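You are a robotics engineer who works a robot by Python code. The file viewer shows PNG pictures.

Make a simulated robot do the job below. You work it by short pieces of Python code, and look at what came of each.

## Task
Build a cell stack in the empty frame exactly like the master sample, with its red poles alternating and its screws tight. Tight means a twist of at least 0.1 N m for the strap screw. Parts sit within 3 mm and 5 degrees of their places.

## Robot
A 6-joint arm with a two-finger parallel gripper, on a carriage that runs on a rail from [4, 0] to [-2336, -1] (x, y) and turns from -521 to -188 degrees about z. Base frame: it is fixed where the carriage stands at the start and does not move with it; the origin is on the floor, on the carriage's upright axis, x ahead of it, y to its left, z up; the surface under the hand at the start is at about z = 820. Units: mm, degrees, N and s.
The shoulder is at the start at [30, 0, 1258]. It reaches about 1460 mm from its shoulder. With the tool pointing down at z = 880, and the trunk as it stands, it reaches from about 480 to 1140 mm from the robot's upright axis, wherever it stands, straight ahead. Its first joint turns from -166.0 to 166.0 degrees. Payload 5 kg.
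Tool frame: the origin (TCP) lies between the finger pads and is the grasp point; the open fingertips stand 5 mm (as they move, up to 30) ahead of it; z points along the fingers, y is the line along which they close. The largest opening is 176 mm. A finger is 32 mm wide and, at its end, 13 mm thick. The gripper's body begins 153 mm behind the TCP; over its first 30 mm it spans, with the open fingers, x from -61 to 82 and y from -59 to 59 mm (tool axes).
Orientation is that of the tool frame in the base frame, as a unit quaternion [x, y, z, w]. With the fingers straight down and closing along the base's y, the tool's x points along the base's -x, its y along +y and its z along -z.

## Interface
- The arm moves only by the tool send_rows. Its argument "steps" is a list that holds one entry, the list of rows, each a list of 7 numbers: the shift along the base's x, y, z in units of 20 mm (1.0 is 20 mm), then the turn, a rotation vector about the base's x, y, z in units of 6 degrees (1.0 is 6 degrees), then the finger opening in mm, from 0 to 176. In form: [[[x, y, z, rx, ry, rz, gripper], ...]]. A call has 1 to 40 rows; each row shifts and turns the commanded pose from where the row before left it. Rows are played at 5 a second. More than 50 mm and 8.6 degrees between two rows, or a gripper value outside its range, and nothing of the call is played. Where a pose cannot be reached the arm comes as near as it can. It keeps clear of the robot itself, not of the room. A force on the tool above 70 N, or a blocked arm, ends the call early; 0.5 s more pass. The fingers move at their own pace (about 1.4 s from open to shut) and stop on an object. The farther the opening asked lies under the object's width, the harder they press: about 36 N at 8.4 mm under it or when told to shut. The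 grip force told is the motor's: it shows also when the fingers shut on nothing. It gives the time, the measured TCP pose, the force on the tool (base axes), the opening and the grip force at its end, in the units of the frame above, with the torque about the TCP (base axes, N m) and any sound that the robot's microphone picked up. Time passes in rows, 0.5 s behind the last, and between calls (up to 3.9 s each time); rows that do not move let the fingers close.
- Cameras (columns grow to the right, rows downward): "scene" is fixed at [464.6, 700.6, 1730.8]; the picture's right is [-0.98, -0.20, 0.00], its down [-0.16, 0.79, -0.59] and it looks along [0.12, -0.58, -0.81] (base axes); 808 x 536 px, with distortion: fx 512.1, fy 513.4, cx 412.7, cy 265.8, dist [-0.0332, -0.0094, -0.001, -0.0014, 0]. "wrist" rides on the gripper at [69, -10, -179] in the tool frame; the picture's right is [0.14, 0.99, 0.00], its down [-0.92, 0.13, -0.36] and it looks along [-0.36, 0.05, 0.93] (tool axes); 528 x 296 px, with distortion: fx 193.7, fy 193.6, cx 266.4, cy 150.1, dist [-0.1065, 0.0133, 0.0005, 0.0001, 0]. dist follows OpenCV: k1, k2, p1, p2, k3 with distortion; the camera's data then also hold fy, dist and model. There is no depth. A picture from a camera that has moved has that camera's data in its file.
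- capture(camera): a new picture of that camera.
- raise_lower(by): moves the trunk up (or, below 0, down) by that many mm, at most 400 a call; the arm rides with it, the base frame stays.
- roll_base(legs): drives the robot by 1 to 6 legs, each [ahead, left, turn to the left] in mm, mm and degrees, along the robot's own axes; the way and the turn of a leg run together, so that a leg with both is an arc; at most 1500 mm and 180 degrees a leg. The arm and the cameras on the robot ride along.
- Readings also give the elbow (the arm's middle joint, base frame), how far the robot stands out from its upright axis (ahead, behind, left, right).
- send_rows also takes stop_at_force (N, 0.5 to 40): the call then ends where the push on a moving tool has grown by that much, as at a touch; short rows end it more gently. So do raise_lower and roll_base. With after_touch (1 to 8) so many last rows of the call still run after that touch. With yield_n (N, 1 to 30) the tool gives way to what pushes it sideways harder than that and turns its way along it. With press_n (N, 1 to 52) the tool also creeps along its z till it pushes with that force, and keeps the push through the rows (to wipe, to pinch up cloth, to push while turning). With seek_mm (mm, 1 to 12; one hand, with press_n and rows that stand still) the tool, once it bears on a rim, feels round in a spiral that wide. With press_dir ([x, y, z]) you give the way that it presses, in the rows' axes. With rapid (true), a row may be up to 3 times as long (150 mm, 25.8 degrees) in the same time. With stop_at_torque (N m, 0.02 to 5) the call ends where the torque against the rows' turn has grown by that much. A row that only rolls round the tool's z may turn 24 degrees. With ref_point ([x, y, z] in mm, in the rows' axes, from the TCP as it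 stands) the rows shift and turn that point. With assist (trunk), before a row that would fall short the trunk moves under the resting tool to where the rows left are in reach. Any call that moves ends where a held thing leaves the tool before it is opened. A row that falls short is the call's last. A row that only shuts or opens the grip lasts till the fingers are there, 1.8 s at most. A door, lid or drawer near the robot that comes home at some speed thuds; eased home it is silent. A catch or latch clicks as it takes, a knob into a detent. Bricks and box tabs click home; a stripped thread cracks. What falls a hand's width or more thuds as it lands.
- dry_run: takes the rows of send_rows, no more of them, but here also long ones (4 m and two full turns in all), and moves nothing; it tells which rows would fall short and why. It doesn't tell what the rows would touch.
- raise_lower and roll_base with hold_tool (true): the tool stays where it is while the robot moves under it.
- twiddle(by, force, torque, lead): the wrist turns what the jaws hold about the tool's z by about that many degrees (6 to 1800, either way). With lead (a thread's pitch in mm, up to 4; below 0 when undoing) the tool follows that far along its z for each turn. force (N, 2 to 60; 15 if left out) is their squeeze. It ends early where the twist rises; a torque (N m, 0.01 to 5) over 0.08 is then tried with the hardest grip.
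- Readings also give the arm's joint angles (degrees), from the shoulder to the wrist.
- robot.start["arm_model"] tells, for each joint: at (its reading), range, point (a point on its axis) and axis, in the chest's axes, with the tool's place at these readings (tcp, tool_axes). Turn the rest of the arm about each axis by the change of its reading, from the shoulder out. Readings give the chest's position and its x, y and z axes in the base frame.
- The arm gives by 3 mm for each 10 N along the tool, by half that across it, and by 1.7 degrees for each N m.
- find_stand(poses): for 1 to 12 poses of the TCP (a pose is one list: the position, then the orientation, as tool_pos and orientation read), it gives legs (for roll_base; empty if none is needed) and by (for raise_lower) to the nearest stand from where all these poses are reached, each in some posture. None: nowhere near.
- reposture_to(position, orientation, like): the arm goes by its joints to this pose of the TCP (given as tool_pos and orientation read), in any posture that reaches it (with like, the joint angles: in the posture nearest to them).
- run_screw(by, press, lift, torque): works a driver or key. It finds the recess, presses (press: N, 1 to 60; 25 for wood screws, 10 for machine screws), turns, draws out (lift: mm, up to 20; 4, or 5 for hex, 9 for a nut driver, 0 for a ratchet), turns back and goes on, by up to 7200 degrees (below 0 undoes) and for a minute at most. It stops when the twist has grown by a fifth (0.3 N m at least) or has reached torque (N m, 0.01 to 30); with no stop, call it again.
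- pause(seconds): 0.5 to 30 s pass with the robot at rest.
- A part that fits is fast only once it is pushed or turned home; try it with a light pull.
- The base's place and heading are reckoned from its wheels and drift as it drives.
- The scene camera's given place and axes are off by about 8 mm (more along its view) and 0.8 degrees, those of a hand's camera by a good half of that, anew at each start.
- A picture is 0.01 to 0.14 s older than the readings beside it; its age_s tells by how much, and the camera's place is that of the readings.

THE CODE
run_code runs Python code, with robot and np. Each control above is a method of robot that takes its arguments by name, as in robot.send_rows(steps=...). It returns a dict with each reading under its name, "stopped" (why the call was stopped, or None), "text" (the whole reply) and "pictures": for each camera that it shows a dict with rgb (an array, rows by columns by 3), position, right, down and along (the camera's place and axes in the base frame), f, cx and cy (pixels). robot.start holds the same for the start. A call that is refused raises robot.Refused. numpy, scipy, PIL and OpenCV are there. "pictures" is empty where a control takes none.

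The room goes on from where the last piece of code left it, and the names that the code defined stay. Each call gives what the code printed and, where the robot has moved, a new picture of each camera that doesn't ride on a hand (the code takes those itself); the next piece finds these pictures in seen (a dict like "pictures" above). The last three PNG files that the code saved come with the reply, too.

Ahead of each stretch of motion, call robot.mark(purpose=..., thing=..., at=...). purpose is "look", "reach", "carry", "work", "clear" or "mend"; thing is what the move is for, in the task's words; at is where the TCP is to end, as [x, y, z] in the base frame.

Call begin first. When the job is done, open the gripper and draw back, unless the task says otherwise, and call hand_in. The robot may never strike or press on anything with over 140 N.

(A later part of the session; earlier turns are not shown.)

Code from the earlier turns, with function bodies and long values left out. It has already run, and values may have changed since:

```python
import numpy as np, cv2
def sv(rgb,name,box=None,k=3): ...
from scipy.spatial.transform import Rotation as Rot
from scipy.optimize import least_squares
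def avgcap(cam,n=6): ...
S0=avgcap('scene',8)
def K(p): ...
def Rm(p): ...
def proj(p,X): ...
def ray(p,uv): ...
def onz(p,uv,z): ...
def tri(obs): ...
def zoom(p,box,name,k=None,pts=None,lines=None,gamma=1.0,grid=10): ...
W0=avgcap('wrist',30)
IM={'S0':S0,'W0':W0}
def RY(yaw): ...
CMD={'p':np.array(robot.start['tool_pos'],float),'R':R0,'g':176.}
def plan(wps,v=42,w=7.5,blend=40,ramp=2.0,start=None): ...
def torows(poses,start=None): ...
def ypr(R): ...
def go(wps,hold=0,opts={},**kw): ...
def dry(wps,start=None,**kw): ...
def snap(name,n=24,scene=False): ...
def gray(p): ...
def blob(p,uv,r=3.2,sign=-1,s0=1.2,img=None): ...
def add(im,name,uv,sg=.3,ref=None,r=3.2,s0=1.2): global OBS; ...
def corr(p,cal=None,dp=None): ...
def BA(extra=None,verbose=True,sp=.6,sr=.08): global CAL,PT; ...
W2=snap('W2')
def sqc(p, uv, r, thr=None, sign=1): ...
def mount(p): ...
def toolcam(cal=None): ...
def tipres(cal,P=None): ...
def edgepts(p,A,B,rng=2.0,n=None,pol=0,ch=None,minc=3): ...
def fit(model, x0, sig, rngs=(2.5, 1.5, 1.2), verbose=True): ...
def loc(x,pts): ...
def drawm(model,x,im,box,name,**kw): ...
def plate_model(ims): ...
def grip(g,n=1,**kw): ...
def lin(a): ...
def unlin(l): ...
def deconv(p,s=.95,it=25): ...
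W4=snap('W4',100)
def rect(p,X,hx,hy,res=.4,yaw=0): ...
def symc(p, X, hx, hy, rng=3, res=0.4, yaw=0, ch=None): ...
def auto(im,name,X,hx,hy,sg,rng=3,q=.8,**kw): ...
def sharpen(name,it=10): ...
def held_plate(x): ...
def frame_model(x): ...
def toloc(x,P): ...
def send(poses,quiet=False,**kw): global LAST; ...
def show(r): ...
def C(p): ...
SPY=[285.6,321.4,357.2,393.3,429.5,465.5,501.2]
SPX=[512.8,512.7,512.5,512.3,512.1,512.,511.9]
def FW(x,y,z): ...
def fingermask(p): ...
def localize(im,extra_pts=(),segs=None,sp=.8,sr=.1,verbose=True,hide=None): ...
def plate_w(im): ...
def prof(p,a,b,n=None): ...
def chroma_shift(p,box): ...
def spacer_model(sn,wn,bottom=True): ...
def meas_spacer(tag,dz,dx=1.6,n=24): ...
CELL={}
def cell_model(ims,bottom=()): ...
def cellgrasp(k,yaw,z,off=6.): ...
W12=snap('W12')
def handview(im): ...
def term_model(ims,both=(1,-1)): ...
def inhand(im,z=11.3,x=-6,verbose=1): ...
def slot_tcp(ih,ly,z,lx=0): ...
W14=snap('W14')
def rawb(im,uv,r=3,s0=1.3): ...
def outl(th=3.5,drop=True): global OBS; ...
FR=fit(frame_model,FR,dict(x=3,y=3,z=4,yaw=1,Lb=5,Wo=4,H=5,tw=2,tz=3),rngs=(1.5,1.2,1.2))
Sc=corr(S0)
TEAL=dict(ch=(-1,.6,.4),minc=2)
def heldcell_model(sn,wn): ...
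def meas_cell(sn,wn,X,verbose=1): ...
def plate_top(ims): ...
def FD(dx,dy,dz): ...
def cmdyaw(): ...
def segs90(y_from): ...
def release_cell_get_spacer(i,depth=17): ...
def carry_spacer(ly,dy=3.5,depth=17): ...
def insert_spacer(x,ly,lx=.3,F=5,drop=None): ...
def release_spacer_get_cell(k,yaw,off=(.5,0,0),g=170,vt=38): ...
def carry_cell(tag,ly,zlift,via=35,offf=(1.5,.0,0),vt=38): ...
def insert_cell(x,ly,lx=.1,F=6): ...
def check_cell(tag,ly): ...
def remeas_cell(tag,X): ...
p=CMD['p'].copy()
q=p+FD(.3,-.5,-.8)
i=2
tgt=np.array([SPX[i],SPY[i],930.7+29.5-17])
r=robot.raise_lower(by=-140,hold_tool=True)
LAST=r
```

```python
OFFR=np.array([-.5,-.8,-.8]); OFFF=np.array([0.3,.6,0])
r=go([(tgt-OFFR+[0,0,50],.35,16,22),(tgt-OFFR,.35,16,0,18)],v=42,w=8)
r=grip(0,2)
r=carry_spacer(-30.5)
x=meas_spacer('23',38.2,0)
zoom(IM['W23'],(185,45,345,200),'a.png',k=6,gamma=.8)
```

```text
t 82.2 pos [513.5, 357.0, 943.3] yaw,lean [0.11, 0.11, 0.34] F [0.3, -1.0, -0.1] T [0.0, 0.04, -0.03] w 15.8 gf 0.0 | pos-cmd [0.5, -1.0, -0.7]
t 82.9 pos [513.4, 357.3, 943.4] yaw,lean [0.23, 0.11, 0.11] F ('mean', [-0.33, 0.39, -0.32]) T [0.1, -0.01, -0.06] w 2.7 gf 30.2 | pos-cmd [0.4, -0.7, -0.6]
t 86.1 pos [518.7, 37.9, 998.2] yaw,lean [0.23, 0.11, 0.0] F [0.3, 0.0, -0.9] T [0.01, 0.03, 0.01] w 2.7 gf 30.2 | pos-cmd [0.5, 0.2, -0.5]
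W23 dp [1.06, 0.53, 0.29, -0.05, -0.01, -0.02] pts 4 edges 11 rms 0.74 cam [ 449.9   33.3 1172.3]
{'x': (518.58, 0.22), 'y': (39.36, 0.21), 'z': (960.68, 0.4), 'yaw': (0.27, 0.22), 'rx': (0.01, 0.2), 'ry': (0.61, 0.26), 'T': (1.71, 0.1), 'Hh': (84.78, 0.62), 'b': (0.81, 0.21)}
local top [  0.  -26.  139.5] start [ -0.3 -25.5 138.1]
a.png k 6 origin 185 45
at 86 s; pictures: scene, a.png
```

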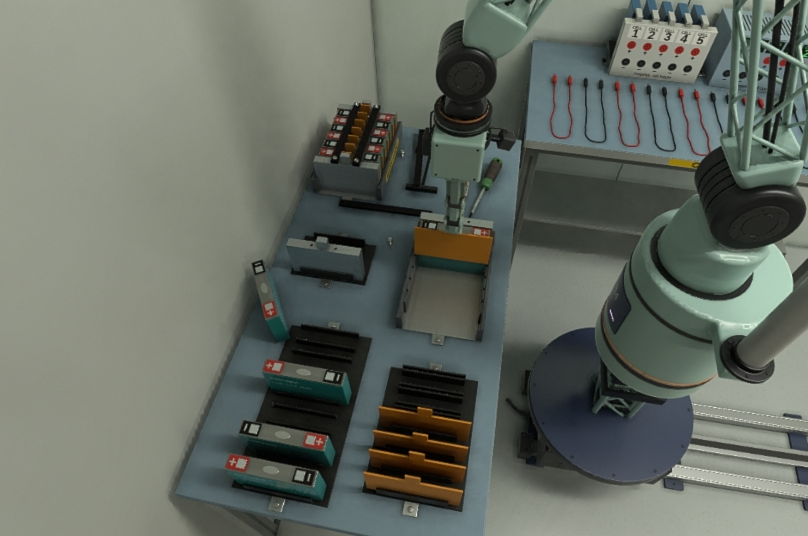

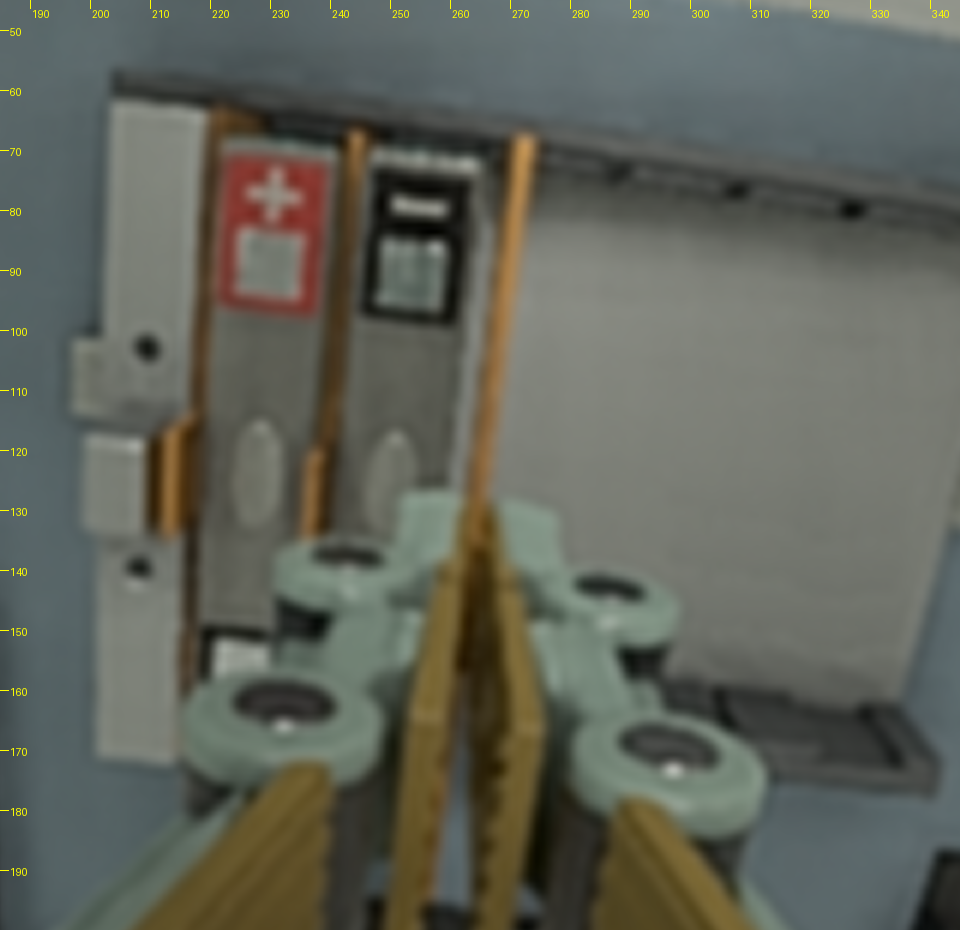

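```python
left=insert_spacer(x,-30.5,lx=.2)
# cell C: is it upright?
for im,a,b in[('W2',(399.3,182.6),(346.5,201.7)),('W14',None,(33,204.5))]:
    pass
zoom(W2,(325,140,425,215),'a.png',k=10,gamma=.8)
pc=corr(W2); c=CELL['C']
P=loc(c,[(48,0,0),(-48,0,0),(0,0,-2)]); print(proj(pc,P),proj(corr(W14),P))
box=loc(c,[(74,13.25,-2.5),(74,-13.25,-2.5),(-74,-13.25,-2.5),(-74,13.25,-2.5),(74,13.25,-2.5),(74,13.25,-91),(74,-13.25,-91),(74,-13.25,-2.5)])
zoom(S0,(240,250,310,350),'b.png',k=10,gamma=.8,lines=[proj(Sc,box)])
box2=loc(c,[(74,13.25,-2.5),(74,-13.25,-2.5),(-74,-13.25,-2.5),(-74,13.25,-2.5),(74,13.25,-2.5),(74,13.25,-91),(-74,13.25,-91),(-74,13.25,-2.5)])
zoom(W2,(325,140,425,215),'a.png',k=10,gamma=.8,lines=[proj(pc,box2)],pts=proj(pc,P))
```

```text
t 90.0 pos [517.8, 33.6, 944.5] yaw,lean [0.0, 0.11, -0.11] F [0.3, 2.0, -0.4] T [0.17, 0.0, -0.03] w 2.7 gf 30.1 | pos-cmd [-0.6, 0.4, 0.0]
  > stopped in row 17: the force on the tool changed by as much as was asked; the commanded pose now lies on the row's line, as far along as the tool got
bottom is above the floor by -0.7
a.png k 10 origin 325 140
[[396.6 181.4]
 [343.7 202.7]
 [369.6 191.6]] [[ 72.2 243.7]
 [ 33.1 203.2]
 [ 54.1 223.5]]
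b.png k 10 origin 240 250
a.png k 10 origin 325 140
at 90 s; pictures: scene, b.png, a.png
```

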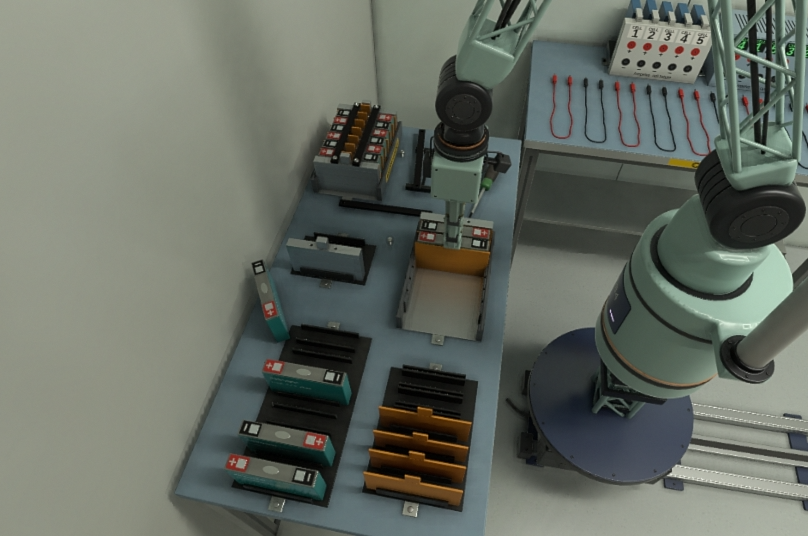

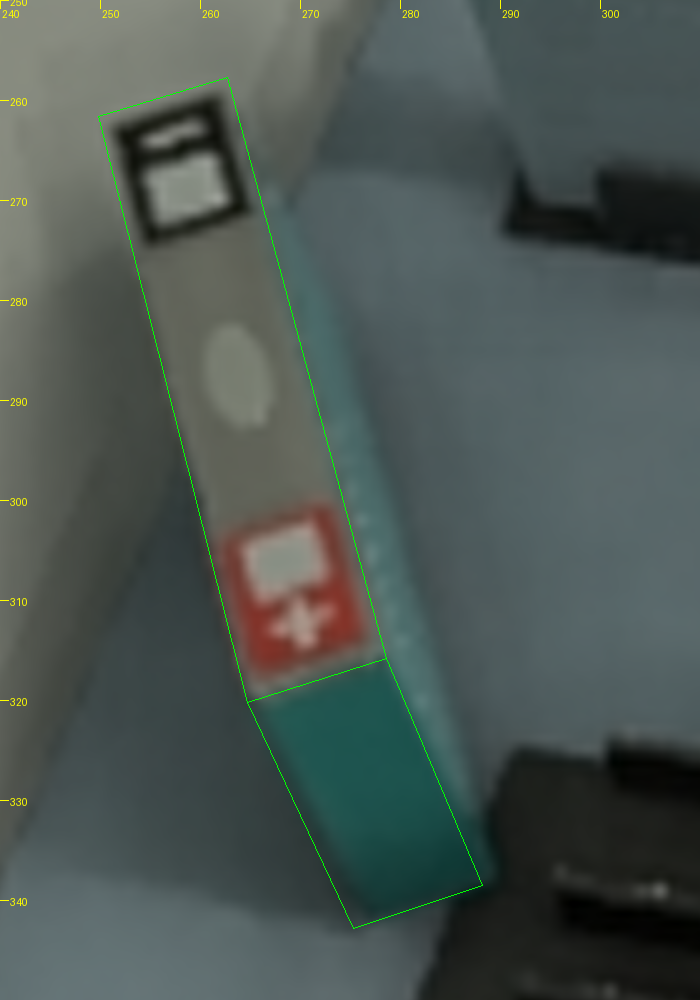

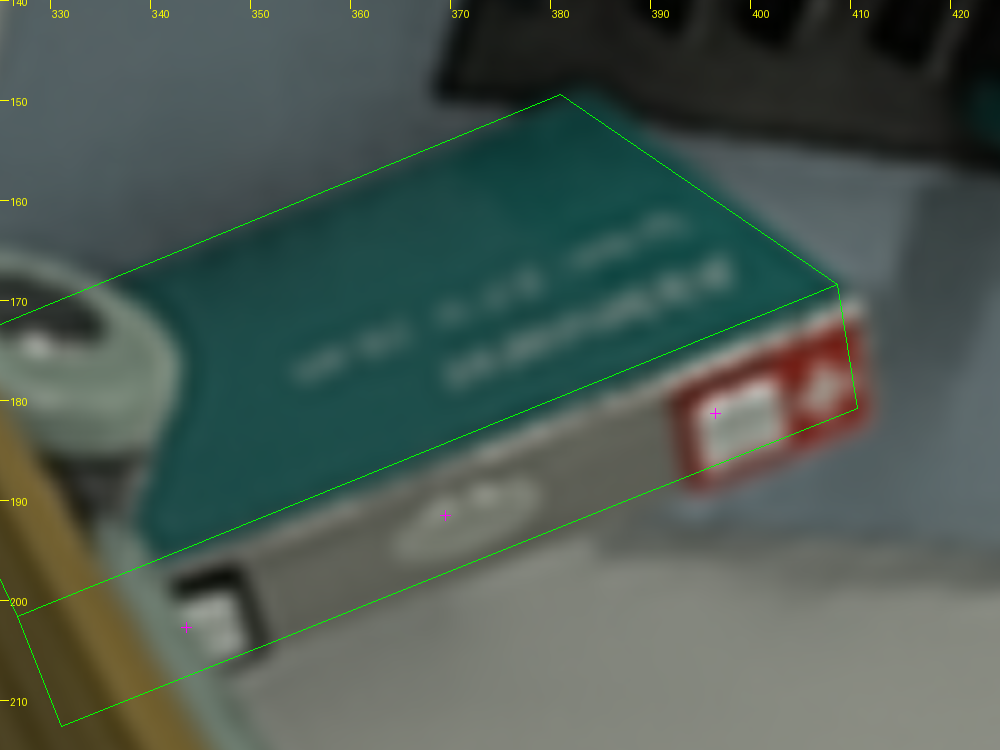

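```python
for im,uv in[('W2',(399,182.3)),('S0',None)]: pass
Xp,rp=tri([(Sc,proj(Sc,loc(c,[(47.1,0,0)]))[0]),(corr(W2),(399,182.3))]); Xo,ro=tri([(Sc,(263.9,287.5)),(corr(W2),(371.7,191.8))]); Xm,rm=tri([(Sc,proj(Sc,loc(c,[(-47.1,0,0)]))[0]),(corr(W2),(345.6,202.6)),(corr(W14),(33,204.5))])
print(Xp,rp,Xo,ro,Xm,rm)
def cellC_model(x):
    o=term_model(['S0'])(x)+term_model(['W2'],(1,))(x)+term_model(['W14'],(-1,))(x); L,T,t,Hh=74,13.25,3.5,91
    def S(im,a,b,**k):
        P=Rot.from_euler('xy',[x['rx'],x['ry']],degrees=True).apply(np.array([a,b],float)); o.append((im,*loc(x,P),k))
    S('S0',(L,-T,-8),(L,-T,-Hh+6),**TEAL);S('S0',(L-10,T,-Hh),(-L+10,T,-Hh),**TEAL);S('S0',(L,-T+3,-Hh),(L,T-3,-Hh),**TEAL);S('S0',(L-5,T,-t),(-L+5,T,-t),ch=(1,0,0))
    S('W2',(L-6,T,-Hh),(-10,T,-Hh),**TEAL);S('W2',(L,T,-10),(L,T,-Hh+6),**TEAL);S('W2',(L-5,T,-t),(-35,T,-t),ch=(1,0,0))
    S('W14',(-L,T,-10),(-L,T,-50),**TEAL);S('W14',(L-30,T,-t),(-L+5,T,-t),ch=(1,0,0))
    return o
m=(Xp+Xm)/2
XC=fit(cellC_model,dict(x=m[0],y=m[1],z=m[2],yaw=122.3,rx=0,ry=-1,s=7.1),dict(x=4,y=4,z=4,yaw=2,rx=3,ry=3,s=.3),rngs=(2.5,1.5,1.2,1.2),verbose=2)
drawm(cellC_model,XC,'S0',(240,250,310,350),'b.png',k=9,gamma=.8);drawm(cellC_model,XC,'W2',(325,140,425,215),'a.png',k=9,gamma=.8)
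```

```text
[838.8 242.5 911.4] [array([-0.1, -0.1]), array([ 0. , -0.2])] [863.7 202.1 908.4] [array([-0., -0.]), array([ 0. , -0.1])] [889.7 161.7 909. ] [array([ 0., -0.]), array([-0.3,  0.1]), array([0.2, 0.3])]
{'x': (864.85, 0.16), 'y': (201.61, 0.16), 'z': (910.11, 0.18), 'yaw': (122.35, 0.17), 'rx': (1.72, 0.18), 'ry': (-1.62, 0.21), 's': (7.11, 0.11)}
[('S0', 2, 0.17), ('S0', 2, 0.25), ('S0', 2, -0.42), ('S0', 2, -0.33), ('S0', 2, 0.08), ('S0', 2, 0.11), ('S0', 2, -0.07), ('S0', 2, -0.29), ('W2', 2, -0.04), ('W2', 2, 0.03), ('W2', 2, -0.27), ('W2', 2, -0.19), ('W14', 2, 0.57), ('W14', 2, 0.17), ('W14', 2, 0.12), ('W14', 2, 0.26), ('S0', 7, 0.75), ('S0', 16, -0.16), ('S0', 3, 0.54), ('S0', 14, 0.38), ('W2', 12, 0.4), ('W2', 9, 0.2), ('W2', 21, 0.19), ('W14', 8, -0.12), ('W14', 17, 0.02)]
b.png k 9 origin 240 250
a.png k 9 origin 325 140
at 90 s; pictures: b.png, a.png
```

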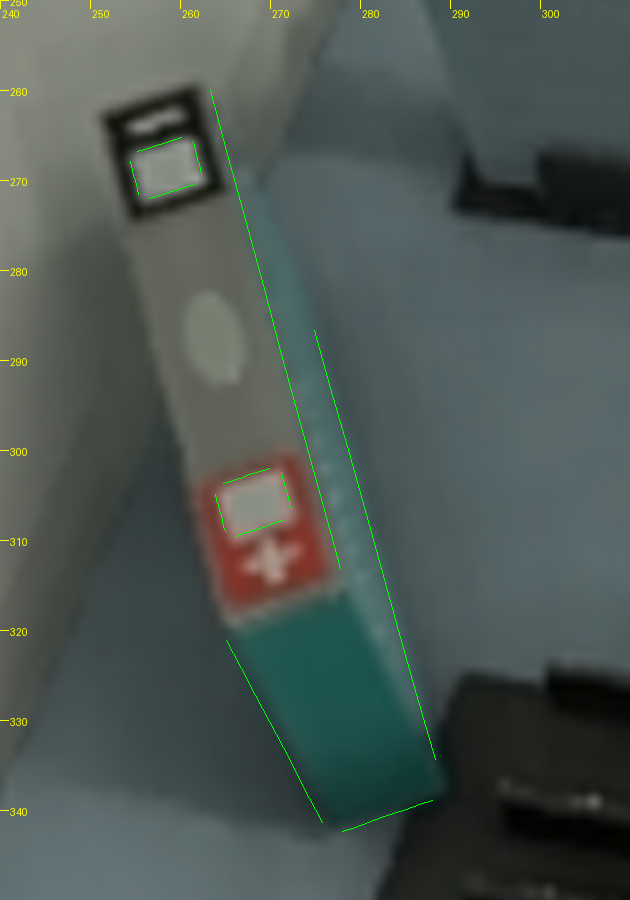

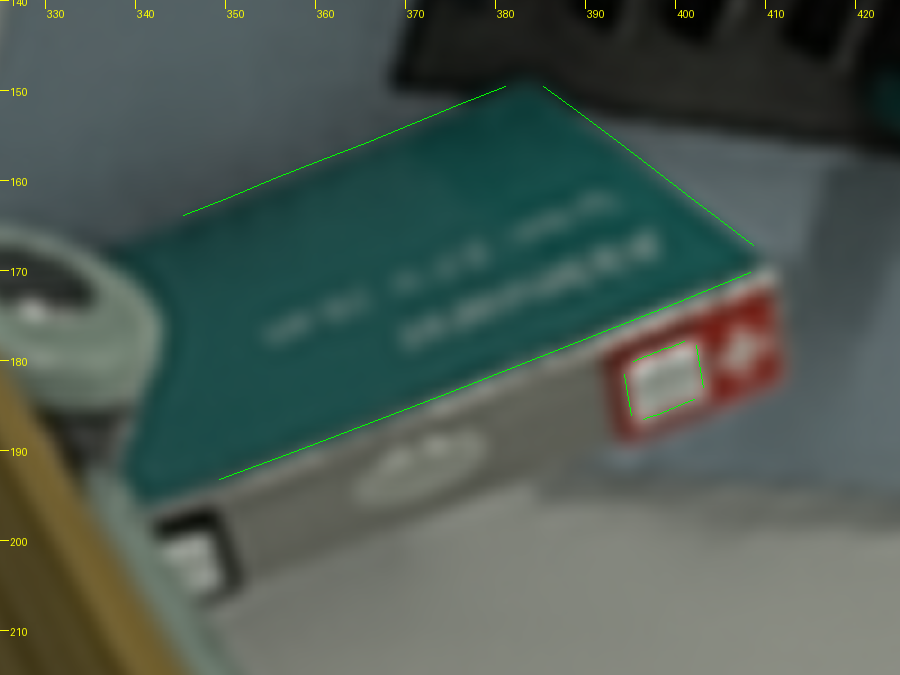

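```python
print('room corner at floor',onz(corr(W0),[(173,124),(0,227),(100,165),(220,133)],0), onz(corr(W0),[(173,124)],80))
for z in (0,400,800,1200): print(z,onz(Sc,[(372,5),(377,95)],z).ravel())
print(onz(corr(W4),[(0,192),(80,154)],0))
print('table',onz(Sc,[(521,140),(484,534),(176,494),(303,190),(405,126)],816.3))
zoom(W0,(0,0,528,296),'a.png',k=3,grid=50,gamma=.9)
```

```text
room corner at floor [[  933.7  -971.4     0. ]
 [ 2400.2 -3216.3     0. ]
 [ 1364.1 -1643.     -0. ]
 [  959.4  -621.      0. ]] [[ 909.4 -934.3   80. ]]
0 [ 1412.9 -2698.4     0.   1142.8 -1700.1     0. ]
400 [ 1194.4 -1914.    400.    986.7 -1146.3   400. ]
800 [  975.9 -1129.5   800.    830.6  -592.5   800. ]
1200 [ 757.4 -345.1 1200.   674.5  -38.7 1200. ]
[[ 1659.8 -2347.4     0. ]
 [ 1133.8 -1343.6     0. ]]
table [[ 391.  -442.2  816.3]
 [ 386.8  538.8  816.3]
 [ 906.   577.1  816.3]
 [ 916.8 -151.7  816.3]
 [ 714.  -443.2  816.3]]
a.png k 3 origin 0 0
at 90 s; pictures: a.png
```

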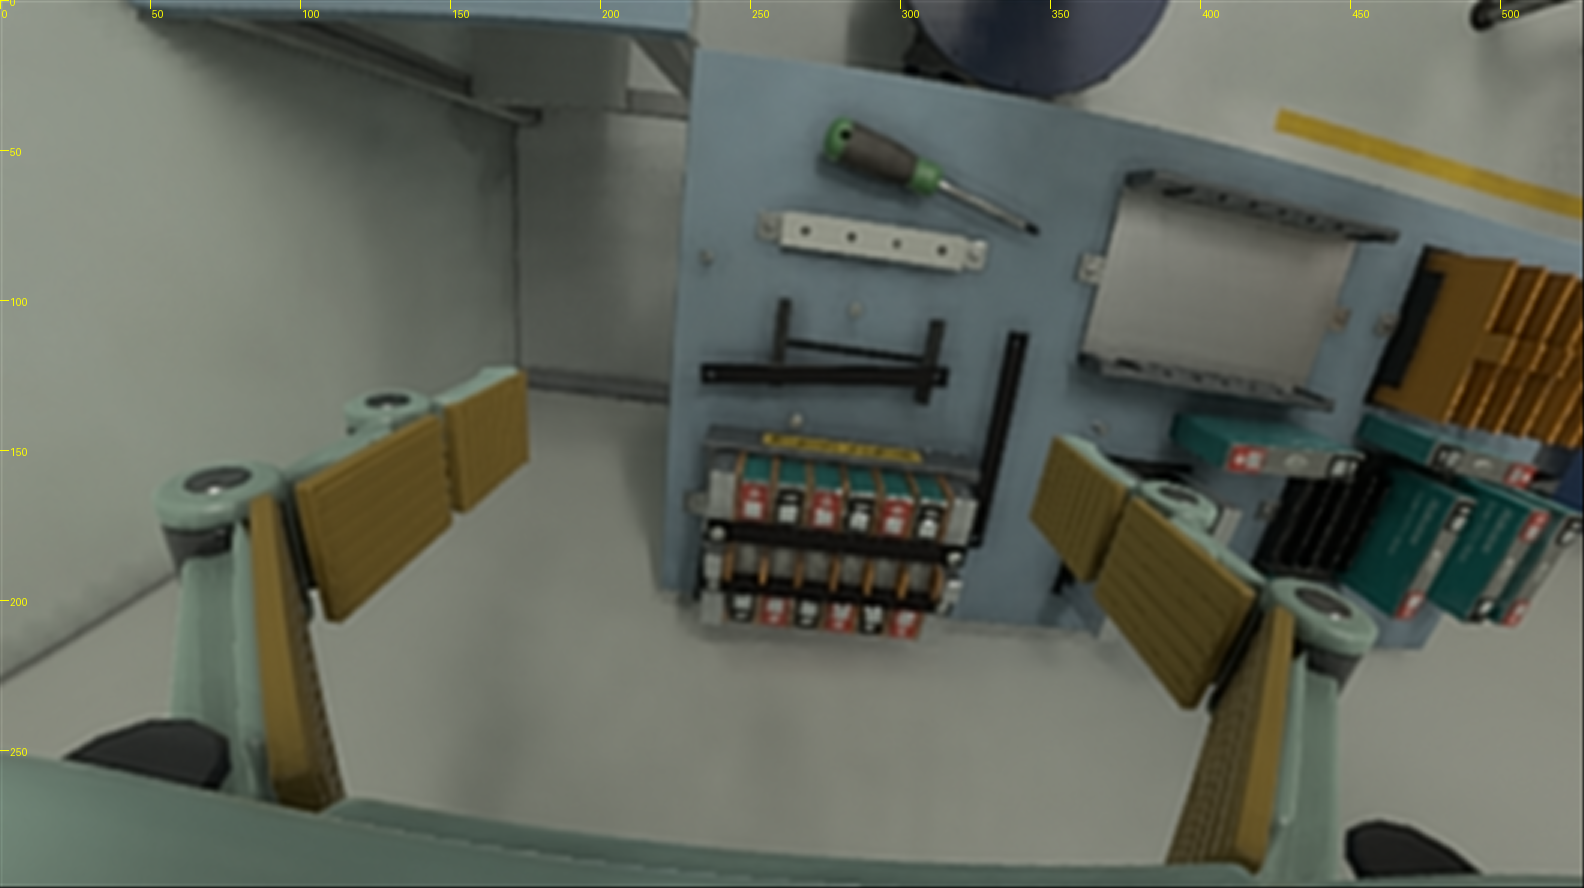

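```python
# wall from the baseboard and the corner line, seen from several places
for im,uv in [('W0',[(173,62),(173,120),(5,224),(55,193)]),('W1',[(5,175),(60,152),(120,128)]),('W4',[(3,190),(78,155)])]:
    d=ray(corr(IM[im]),uv); print(im,corr(IM[im])['position'][:2],(d[:,0]/d[:,1]).round(3).tolist())
d=ray(Sc,[(372.3,5),(377.3,95)]); print(Sc['position'][:2],(d[:,0]/d[:,1]).round(3).tolist())
print(onz(corr(W0),[(200,126),(200,132)],0),onz(corr(W12),[(450,151),(450,160)],0))
Rc=Rot.from_euler('z',XC['yaw'],degrees=True)*Rot.from_euler('xy',[XC['rx']*.7,XC['ry']],degrees=True)
# hand in the cell's frame: closing along the cell's y, camera towards the red end, leaning to the red end
Rrel=Rot.from_euler('y',30,degrees=True)*RY(180)
trel=np.array([0,0,-3.5-26])-Rrel.apply([0,0,29.5])
Rg=Rc*Rrel; pg=np.array([XC['x'],XC['y'],XC['z']])+Rc.apply(trel)
print(pg,Rg.apply([0,0,1]),Rg.apply([1,0,0]))
def extent(p,R,w):
    pts=[(sx*16,sy*(w/2+13),29) for sx in(1,-1) for sy in(1,-1)]+[(sx*19,sy*(w/2+32),z) for sx in(1,-1) for sy in(1,-1) for z in(0,-55)]+[(x,sy*59,z) for x in(-61,82) for sy in(1,-1) for z in(-153,-250)]
    P=p+R.apply(pts); return P.min(0),P.max(0)
print(extent(pg,Rg,44))
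Rs=Rot.from_euler('z',180.3,degrees=True); ps=np.array([725,190,907.3])+Rs.apply(trel); Rset=Rs*Rrel
dry([([518,34,985],None,11),(pg+[0,0,65],Rg,44),(pg,Rg,44),(pg+[0,0,25],Rg,0),(ps+[0,0,20],Rset,0),(ps,Rset,0)],v=45,w=8)
```

```text
W0 [ 523.4 -342.2] [0.029, -0.605, -0.652, -0.65]
W1 [ 541.8 -115.1] [-0.455, -0.455, -0.458]
W4 [449.  -44.6] [-0.523, -0.527]
[467.1 697.1] [-0.278, -0.281]
[[ 924.7 -769.5    0. ]
 [ 970.2 -768.9    0. ]] [[ 892.9 1609.5    0. ]
 [ 956.5 1639.8    0. ]]
[856.8 214.1 906.6] [ 0.2 -0.4 -0.9] [-0.5  0.7 -0.5]
(array([707.9, 171.2, 872.7]), array([ 911.5,  409. , 1156.7]))
21 every row is in reach
at 90 s; pictures: scene
```

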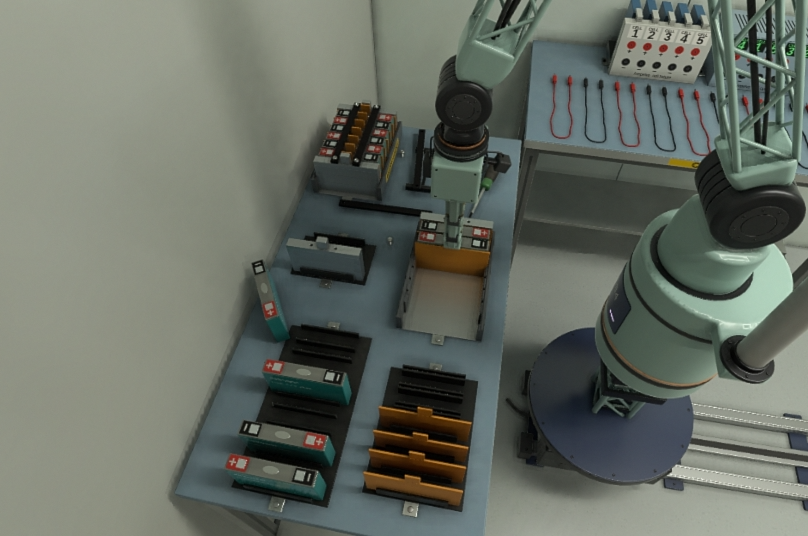

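```python
p=CMD['p'].copy()
robot.mark(purpose='clear',thing='spacer',at=(p+[0,0,40]).round().tolist())
send([(p,CMD['R'],11)]*2,quiet=True)
robot.mark(purpose='reach',thing='cell',at=pg.round().tolist())
r=go([([p[0],p[1],985],None,11,12,24),(pg+[-25,0,70],Rg,44,20,36),(pg+[0,0,42],Rg,44,0,20)],v=42,w=7)
print(r['joint angles'])
W24=snap('W24',12); S24=snap('S24',2,True); sharpen('W24')
zoom(W24,(0,0,528,296),'a.png',k=3,grid=50,gamma=.8,pts=proj(corr(W24),[pg+Rg.apply([0,0,29.5]),*(np.array([XC['x'],XC['y'],XC['z']])+Rc.apply([(48,0,0),(-48,0,0)]))]))
```

```text
t 94.6 pos [856.9, 211.9, 949.5] yaw,lean [-57.16, -13.73, 23.5] F [0.0, -0.6, -0.4] T [0.02, -0.02, 0.02] w 43.8 gf 0.0 | pos-cmd [0.1, -2.2, 0.9]
[-25.1, 43.2, 0.0, 94.9, -40.4, 46.9, 112.1]
a.png k 3 origin 0 0
at 95 s; pictures: scene, a.png
```

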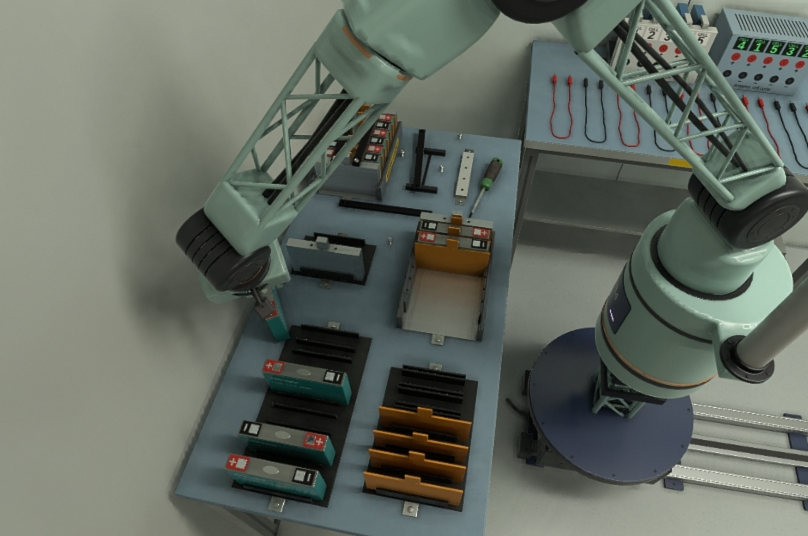

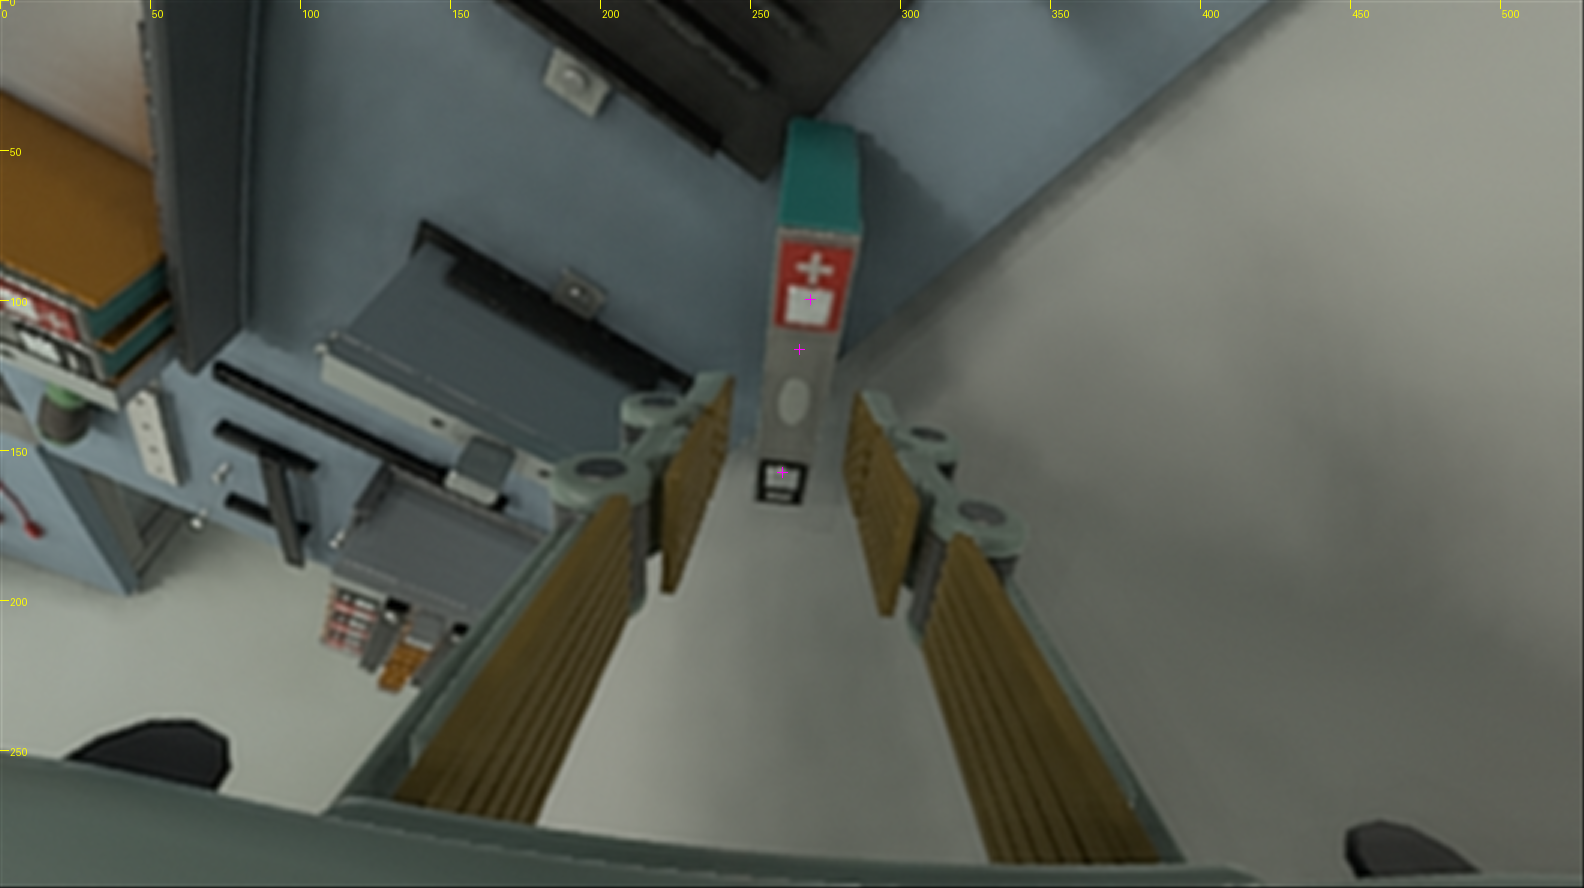

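```python
r=go([(pg,Rg,44)],v=5,ramp=1,opts=dict(stop_at_force=6))
assert not r['stopped']
r=grip(0,3)
robot.mark(purpose='carry',thing='cell',at=ps.round().tolist())
r=go([(pg+[-4,0,22],Rg,0,10,14),(ps+[0,0,22],Rset,0,12,26),(ps+[0,0,7],Rset,0,0,10)],v=26,w=6)
W25=snap('W25',12); S25=snap('S25',4,True); sharpen('W25')
zoom(W25,(150,0,400,230),'a.png',k=4,gamma=.8)
zoom(S25,(280,230,420,340),'b.png',k=7,gamma=.8)
```

```text
t 97.1 pos [856.8, 213.0, 905.6] yaw,lean [-57.15, -13.77, 23.63] F [0.8, -0.3, -0.1] T [-0.02, 0.0, 0.02] w 43.8 gf 0.0 | pos-cmd [-0.0, -1.1, -1.0]
t 98.2 pos [856.6, 212.9, 905.9] yaw,lean [-56.99, -13.76, 23.47] F ('mean', [-0.49, -0.04, 0.16]) T [-0.07, -0.01, -0.1] w 26.7 gf 35.7 | pos-cmd [-0.2, -1.2, -0.7]
t 101.5 pos [709.2, 189.0, 910.4] yaw,lean [0.13, -28.47, -0.03] F [0.8, 0.3, -6.5] T [0.0, 0.09, -0.06] w 26.7 gf 36.2 | pos-cmd [-1.1, -0.9, 0.1]
a.png k 4 origin 150 0
b.png k 7 origin 280 230
at 102 s; pictures: scene, a.png, b.png
```

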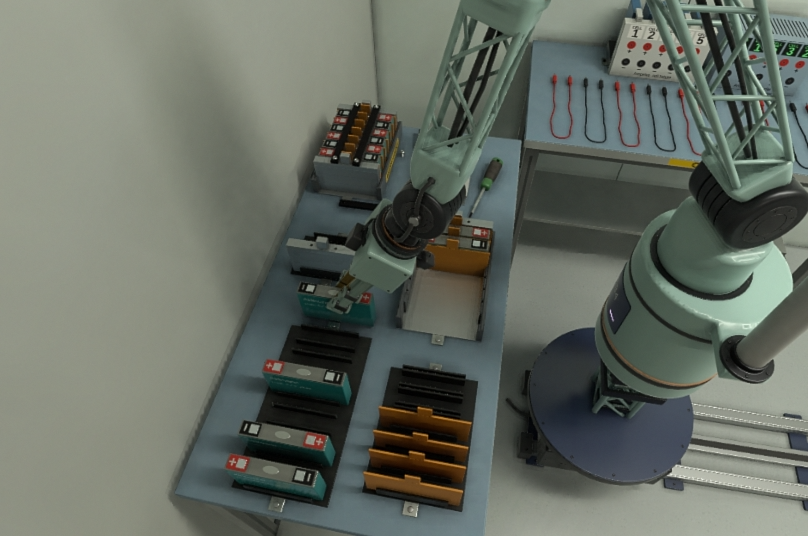

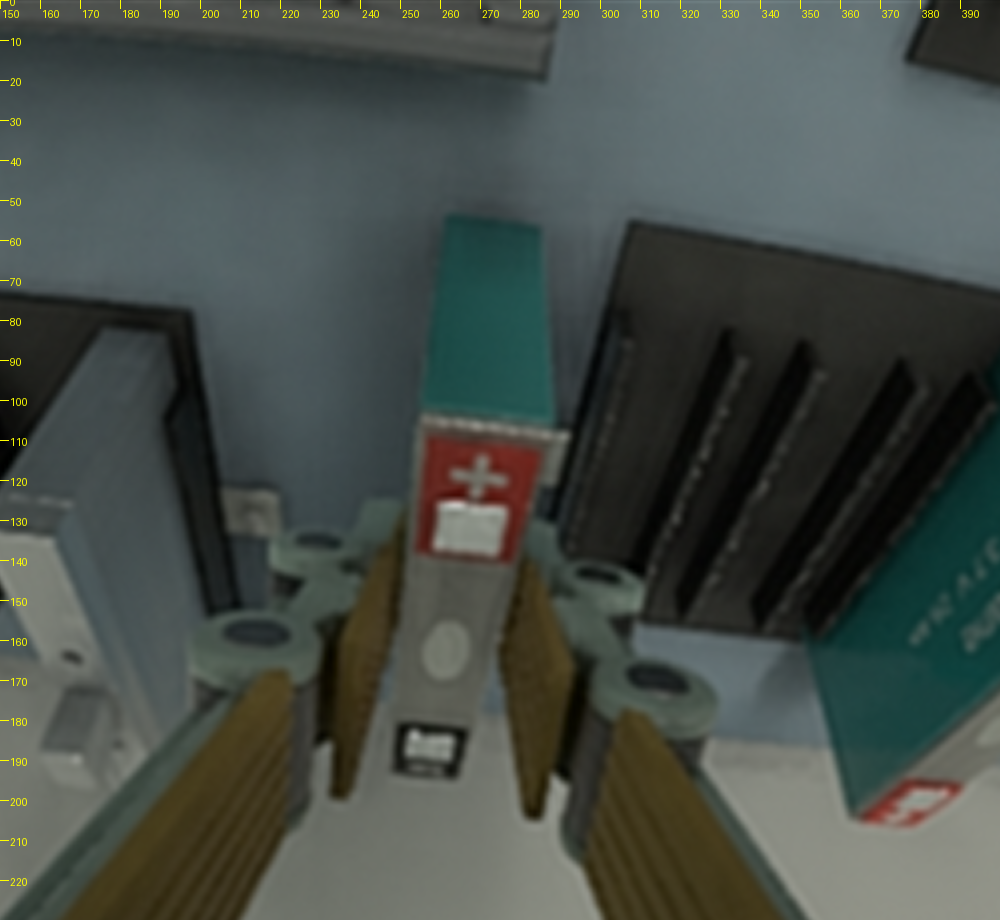

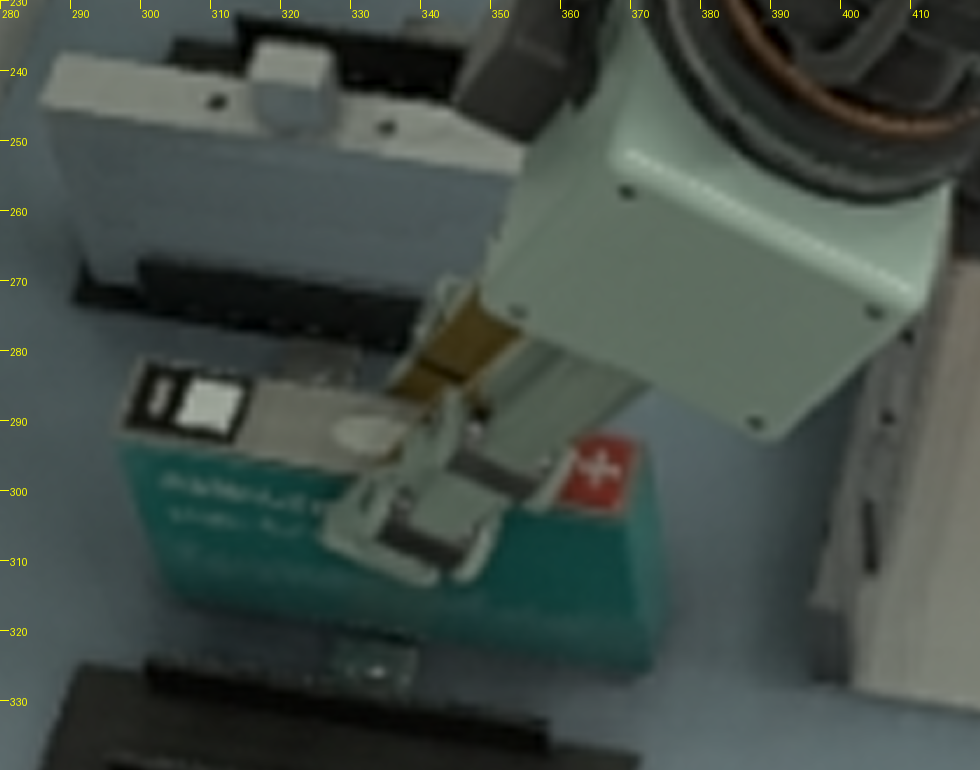

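```python
p=CMD['p'].copy()
r=go([(p+[0,0,-12],None,0)],v=3,ramp=1,opts=dict(stop_at_force=6)); print(p[2]-CMD['p'][2])
p=CMD['p'].copy()
send([(p+[0,0,-1],CMD['R'],0),(p+[0,0,-1],CMD['R'],42),(p+[0,0,-1],CMD['R'],42)],quiet=True)
S26=snap('S26',4,True)
Xm,c_=symc(S26,[725+48,189.3,907.3],10.5,11,4,ch='min'); print(Xm,c_)
CELL['C']=dict(x=Xm[0]-48,y=Xm[1]-.25,z=907.3,yaw=180.3)
tgt=cellgrasp('C',90.3,896)
robot.mark(purpose='reach',thing='cell',at=tgt.round().tolist())
r=go([(p+[-8,0,46],None,42,10,24),([tgt[0],tgt[1],955],90.3,170,8,30),(tgt-[-.5,-.7,0],90.3,170,0,22)],v=30,w=8)
W27=snap('W27',12); sharpen('W27'); IH=inhand('W27')
zoom(W27,(0,0,528,296),'a.png',k=3,grid=50,gamma=.8)
```

```text
t 102.9 pos [708.8, 189.0, 904.2] yaw,lean [-0.07, -28.66, -0.22] F [0.0, 0.0, -6.7] T [0.0, 0.12, -0.02] w 26.7 gf 35.4 | pos-cmd [-1.5, -0.9, 0.0]
  > stopped in row 4: the force on the tool changed by as much as was asked; the commanded pose now lies on the row's line, as far along as the tool got
6.1477494116408025
[773.3 188.6 907.3] 0.9836708763558647
t 105.9 pos [709.2, 191.7, 950.8] yaw,lean [24.62, -22.76, -5.1] F [0.3, 0.8, 0.4] T [0.01, 0.0, -0.01] w 170.2 gf 0.0 | pos-cmd [-16.6, -3.3, 54.8]
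  > out of reach, approached as far as the arm can: row 7 (row 7: the arm can't take that pose from this posture; short by 2.0 mm and 7.0 degrees)
{'x': (-4.66, 1.66), 'y': (2.22, 0.94), 'z': (10.99, 2.7), 'yaw': (89.59, 1.83), 's': (6.62, 0.2)}
a.png k 3 origin 0 0
at 106 s; pictures: scene, a.png
```

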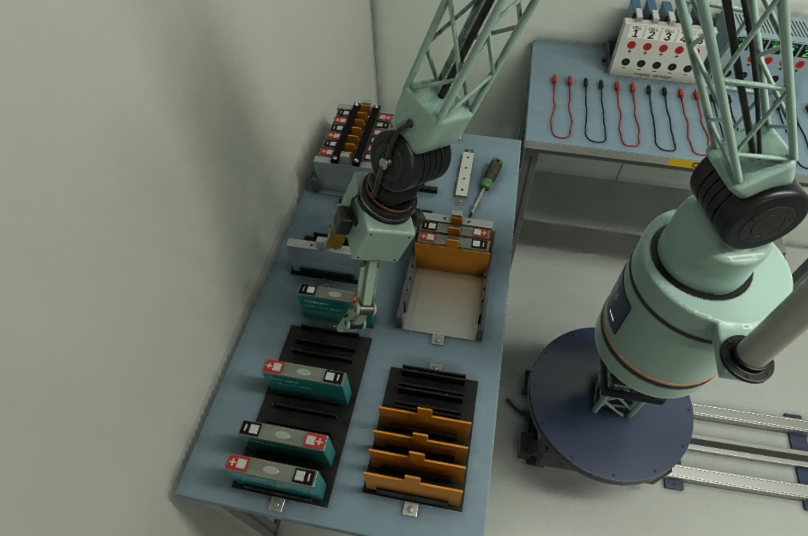

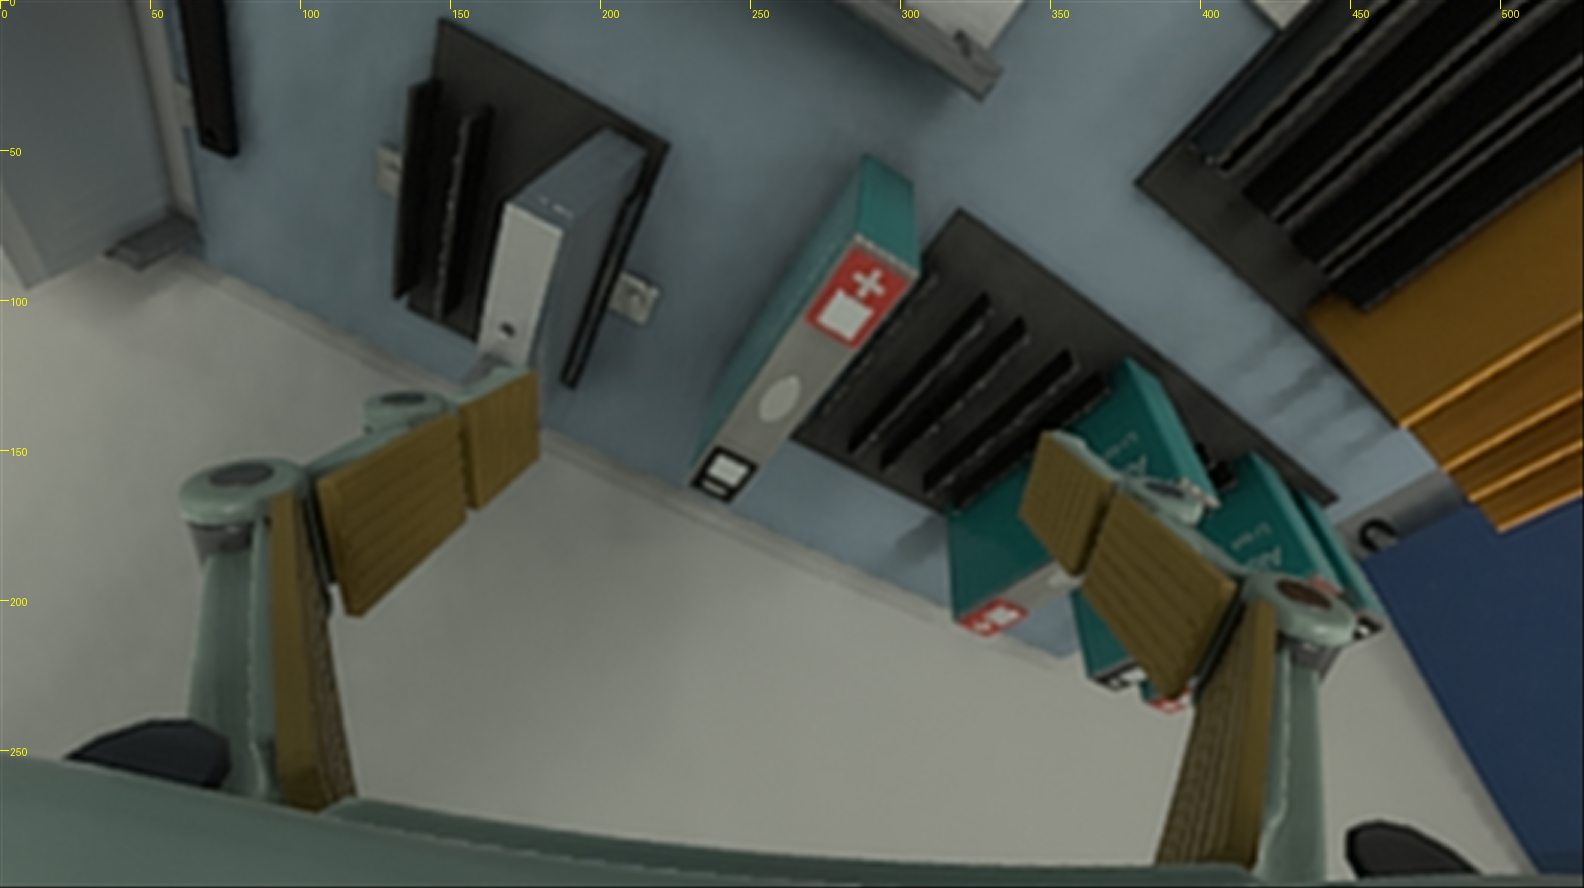

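```python
print(LAST['text'])
CMD['p']=np.array(LAST['tool_pos'],float); CMD['R']=Rot.from_quat(LAST['orientation'])
am=robot.start['arm_model']
def fk(q,chest):
    pts=np.array(am['point'],float);ax=np.array(am['axis'],float);tcp=np.array(am['tcp'],float);Rt=Rot.from_matrix(np.array(am['tool_axes']).T)
    Rtot=Rot.identity();t=np.zeros(3);P=[]
    for i in range(7):
        P.append(Rtot.apply(pts[i])+t+chest)
        if np.linalg.norm(ax[i])<.5: continue
        Ri=Rot.from_rotvec(ax[i]/np.linalg.norm(ax[i])*np.radians(q[i]-am['at'][i]))
        t=Rtot.apply(pts[i]-Ri.apply(pts[i]))+t; Rtot=Rtot*Ri
    return Rtot.apply(tcp)+t+chest,Rtot*Rt,np.array(P)
def ik(p,R,q0,chest=None):
    chest=np.array(LAST['chest position']) if chest is None else chest; ii=[0,1,3,4,5,6]; q0=np.array(q0,float)
    def f(x):
        q=q0.copy();q[ii]=x;a,b,_=fk(q,chest);return np.r_[a-p,np.degrees((b*R.inv()).as_rotvec())*5,(x-q0[ii])*1e-3]
    s=least_squares(f,q0[ii]);q=q0.copy();q[ii]=s.x;return q,np.abs(s.fun[:6]).max()
print(fk(LAST['joint angles'],np.array(LAST['chest position']))[0])
def trace(wps,start=None,q=None,chest=None,every=1,**kw):
    q=LAST['joint angles'] if q is None else q
    for i,(p,R,g) in enumerate(plan(wps,start=start,**kw)):
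        q,e=ik(p,R,q,chest)
        if i%every==0: print(i,q[[0,1,3,4,5,6]].round(0),round(e,1))
    return q
print(ik(tgt+[0,0,60],RY(90.3),[-15,35,0,110,0,30,-105]))
trace([([tgt[0],tgt[1],960],90.3,170)],w=8)
```

```text
clock: 105.9
tool_pos: [709.2, 191.7, 950.8]
orientation: [-0.2, 0.957, 0.003, 0.208]
force: [0.3, 0.8, 0.4]
torque: [0.01, 0.0, -0.01]
width: 170.2
gripper_force: 0.0
joint angles: [-16.4, 28.2, 0.0, 128.9, -125.2, 1.9, 117.6]
elbow: [360.4, 96.8, 1669.0]
out of reach, approached as far as the arm can: row 7 (row 7: the arm can't take that pose from this posture; short by 2.0 mm and 7.0 degrees)
joints allow a turn about the tool's z of: [120.0, -300.0]
trunk travel left (down, up): [-87.0, 263.0]
robot x, y, heading: [2.9, -1.7, 0.1]
stands out: [763.0, 2566.0, 343.0, 247.0]
chest position: [0.7, 0.6, 1120.0]
chest axes: [[1.0, 0.0, 0.0], [0.0, 1.0, 0.0], [0.0, 0.0, 1.0]]
[711.1 191.3 951.3]
(array([-15.6,  33.8,   0. , 108.7,   0. ,  37.5, -74.7]), np.float64(1.0951873156237321e-05))
0 [ -16.   28.  129. -103.    1.   94.] 0.0
1 [-16.  28. 127.   6.   3. -21.] 0.0
2 [-15.  29. 125.  13.   8. -37.] 0.0
3 [-14.  29. 123.  13.  12. -44.] 0.0
4 [-14.  30. 120.  11.  17. -50.] 0.0
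5 [-14.  30. 118.   9.  21. -55.] 0.0
6 [-14.  31. 116.   7.  26. -60.] 0.0
7 [-15.  32. 113.   5.  30. -65.] 0.0
8 [-15.  33. 111.   2.  34. -70.] 0.0
9 [-15.  33. 109.   1.  37. -74.] 0.0
10 [-16.  34. 109.   0.  38. -75.] 0.0
at 106 s; pictures: none, as the robot has not moved
```

```python
chest=np.array(LAST['chest position']); q0=np.array(LAST['joint angles'])
q1,e=ik(np.array([tgt[0],tgt[1],965]),RY(90.3),[-15,35,0,110,0,30,-75])
for f in np.linspace(0,1,11):
    p_,R_,_=fk(q0+(q1-q0)*f,chest); lo,hi=extent(p_,R_,170); tips=p_+R_.apply([(sx*16,sy*98,10) for sx in(1,-1) for sy in(1,-1)])
    print(round(f,1),p_.round(0),ypr(R_),'lowest tip',tips[:,2].min().round(0),'max x',hi[0].round(0))
# the same change by rows, with the TCP held near its place
poses=[];p0=CMD['p'].copy();p1=np.array([tgt[0],tgt[1],960.]);N=14
for k in range(1,N+1):
    f=k/N; s=f*f*(3-2*f)
    j4=q0[4]*(1-min(1,f*1.5))**1.3; j5=q0[5]+(q1[5]-q0[5])*s; sm=(q0[4]+q0[6])+((q1[4]+q1[6])-(q0[4]+q0[6]))*s
    pp=p0+(p1-p0)*s
    def g(x):
        q=np.array([x[0],x[1],0,x[2],j4,j5,sm-j4]);return fk(q,chest)[0]-pp
    x=least_squares(g,[-15,30,120]).x; q=np.array([x[0],x[1],0,x[2],j4,j5,sm-j4]); R_=fk(q,chest)[1]
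    poses.append((pp,R_ if k<N else RY(90.3),170)); print(q.round(0),ypr(R_))
rows=torows(poses); print(max(np.linalg.norm(r_[3:6])*6 for r_ in rows)); print(robot.dry_run(steps=[rows])['text'])
```

```text
0.0 [711. 191. 951.] [ 24.7 -22.8  -5.1] lowest tip 928.0 max x 774.0
0.1 [745. 179. 962.] [ 32.1 -26.   -2.3] lowest tip 928.0 max x 814.0
0.2 [771. 161. 971.] [ 38.9 -27.7   1.3] lowest tip 927.0 max x 845.0
0.3 [787. 143. 976.] [ 44.6 -27.9   5.2] lowest tip 925.0 max x 866.0
0.4 [794. 125. 979.] [ 49.3 -26.5   8.7] lowest tip 924.0 max x 878.0
0.5 [792. 113. 978.] [ 53.6 -23.7  11.4] lowest tip 923.0 max x 885.0
0.6 [783. 108. 974.] [ 58.5 -19.6  12.8] lowest tip 925.0 max x 885.0
0.7 [770. 113. 969.] [ 64.6 -14.8  12.5] lowest tip 927.0 max x 879.0
0.8 [754. 129. 965.] [72.3 -9.6 10.3] lowest tip 932.0 max x 869.0
0.9 [738. 156. 963.] [81.1 -4.5  6.1] lowest tip 942.0 max x 856.0
1.0 [725. 194. 965.] [90.3 -0.  -0. ] lowest tip 955.0 max x 842.0
[ -17.   28.    0.  129. -108.    2.   99.] [ 26.2 -22.7  -4.4]
[-18.  28.   0. 129. -92.   4.  80.] [ 29.8 -22.8  -3.1]
[-19.  28.   0. 128. -76.   6.  60.] [ 34.9 -22.4  -1.2]
[-19.  29.   0. 126. -60.   9.  40.] [ 40.7 -21.4   0.8]
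[-20.  29.   0. 124. -46.  13.  19.] [ 46.7 -19.5   2.5]
[-20.  29.   0. 122. -33.  16.  -1.] [ 52.6 -16.7   3.2]
[-19.  30.   0. 119. -21.  20. -21.] [ 58.7 -13.3   2.8]
[-18.  31.   0. 117. -10.  24. -38.] [64.9 -9.8  1.2]
[-16.  31.   0. 114.  -2.  28. -54.] [71.1 -6.5 -1.1]
[-16.  32.   0. 112.  -0.  31. -61.] [77.1 -4.2 -1.2]
[-16.  33.   0. 111.  -0.  34. -67.] [82.4 -2.4 -0.7]
[-16.  33.   0. 109.  -0.  36. -71.] [86.6 -0.9 -0.3]
[-16.  34.   0. 109.  -0.  38. -74.] [89.3 -0.   0. ]
[-16.  34.   0. 108.  -0.  38. -75.] [90.3  0.3  0.1]
7.523582084220135
every row is in reach
at 106 s; pictures: scene
```

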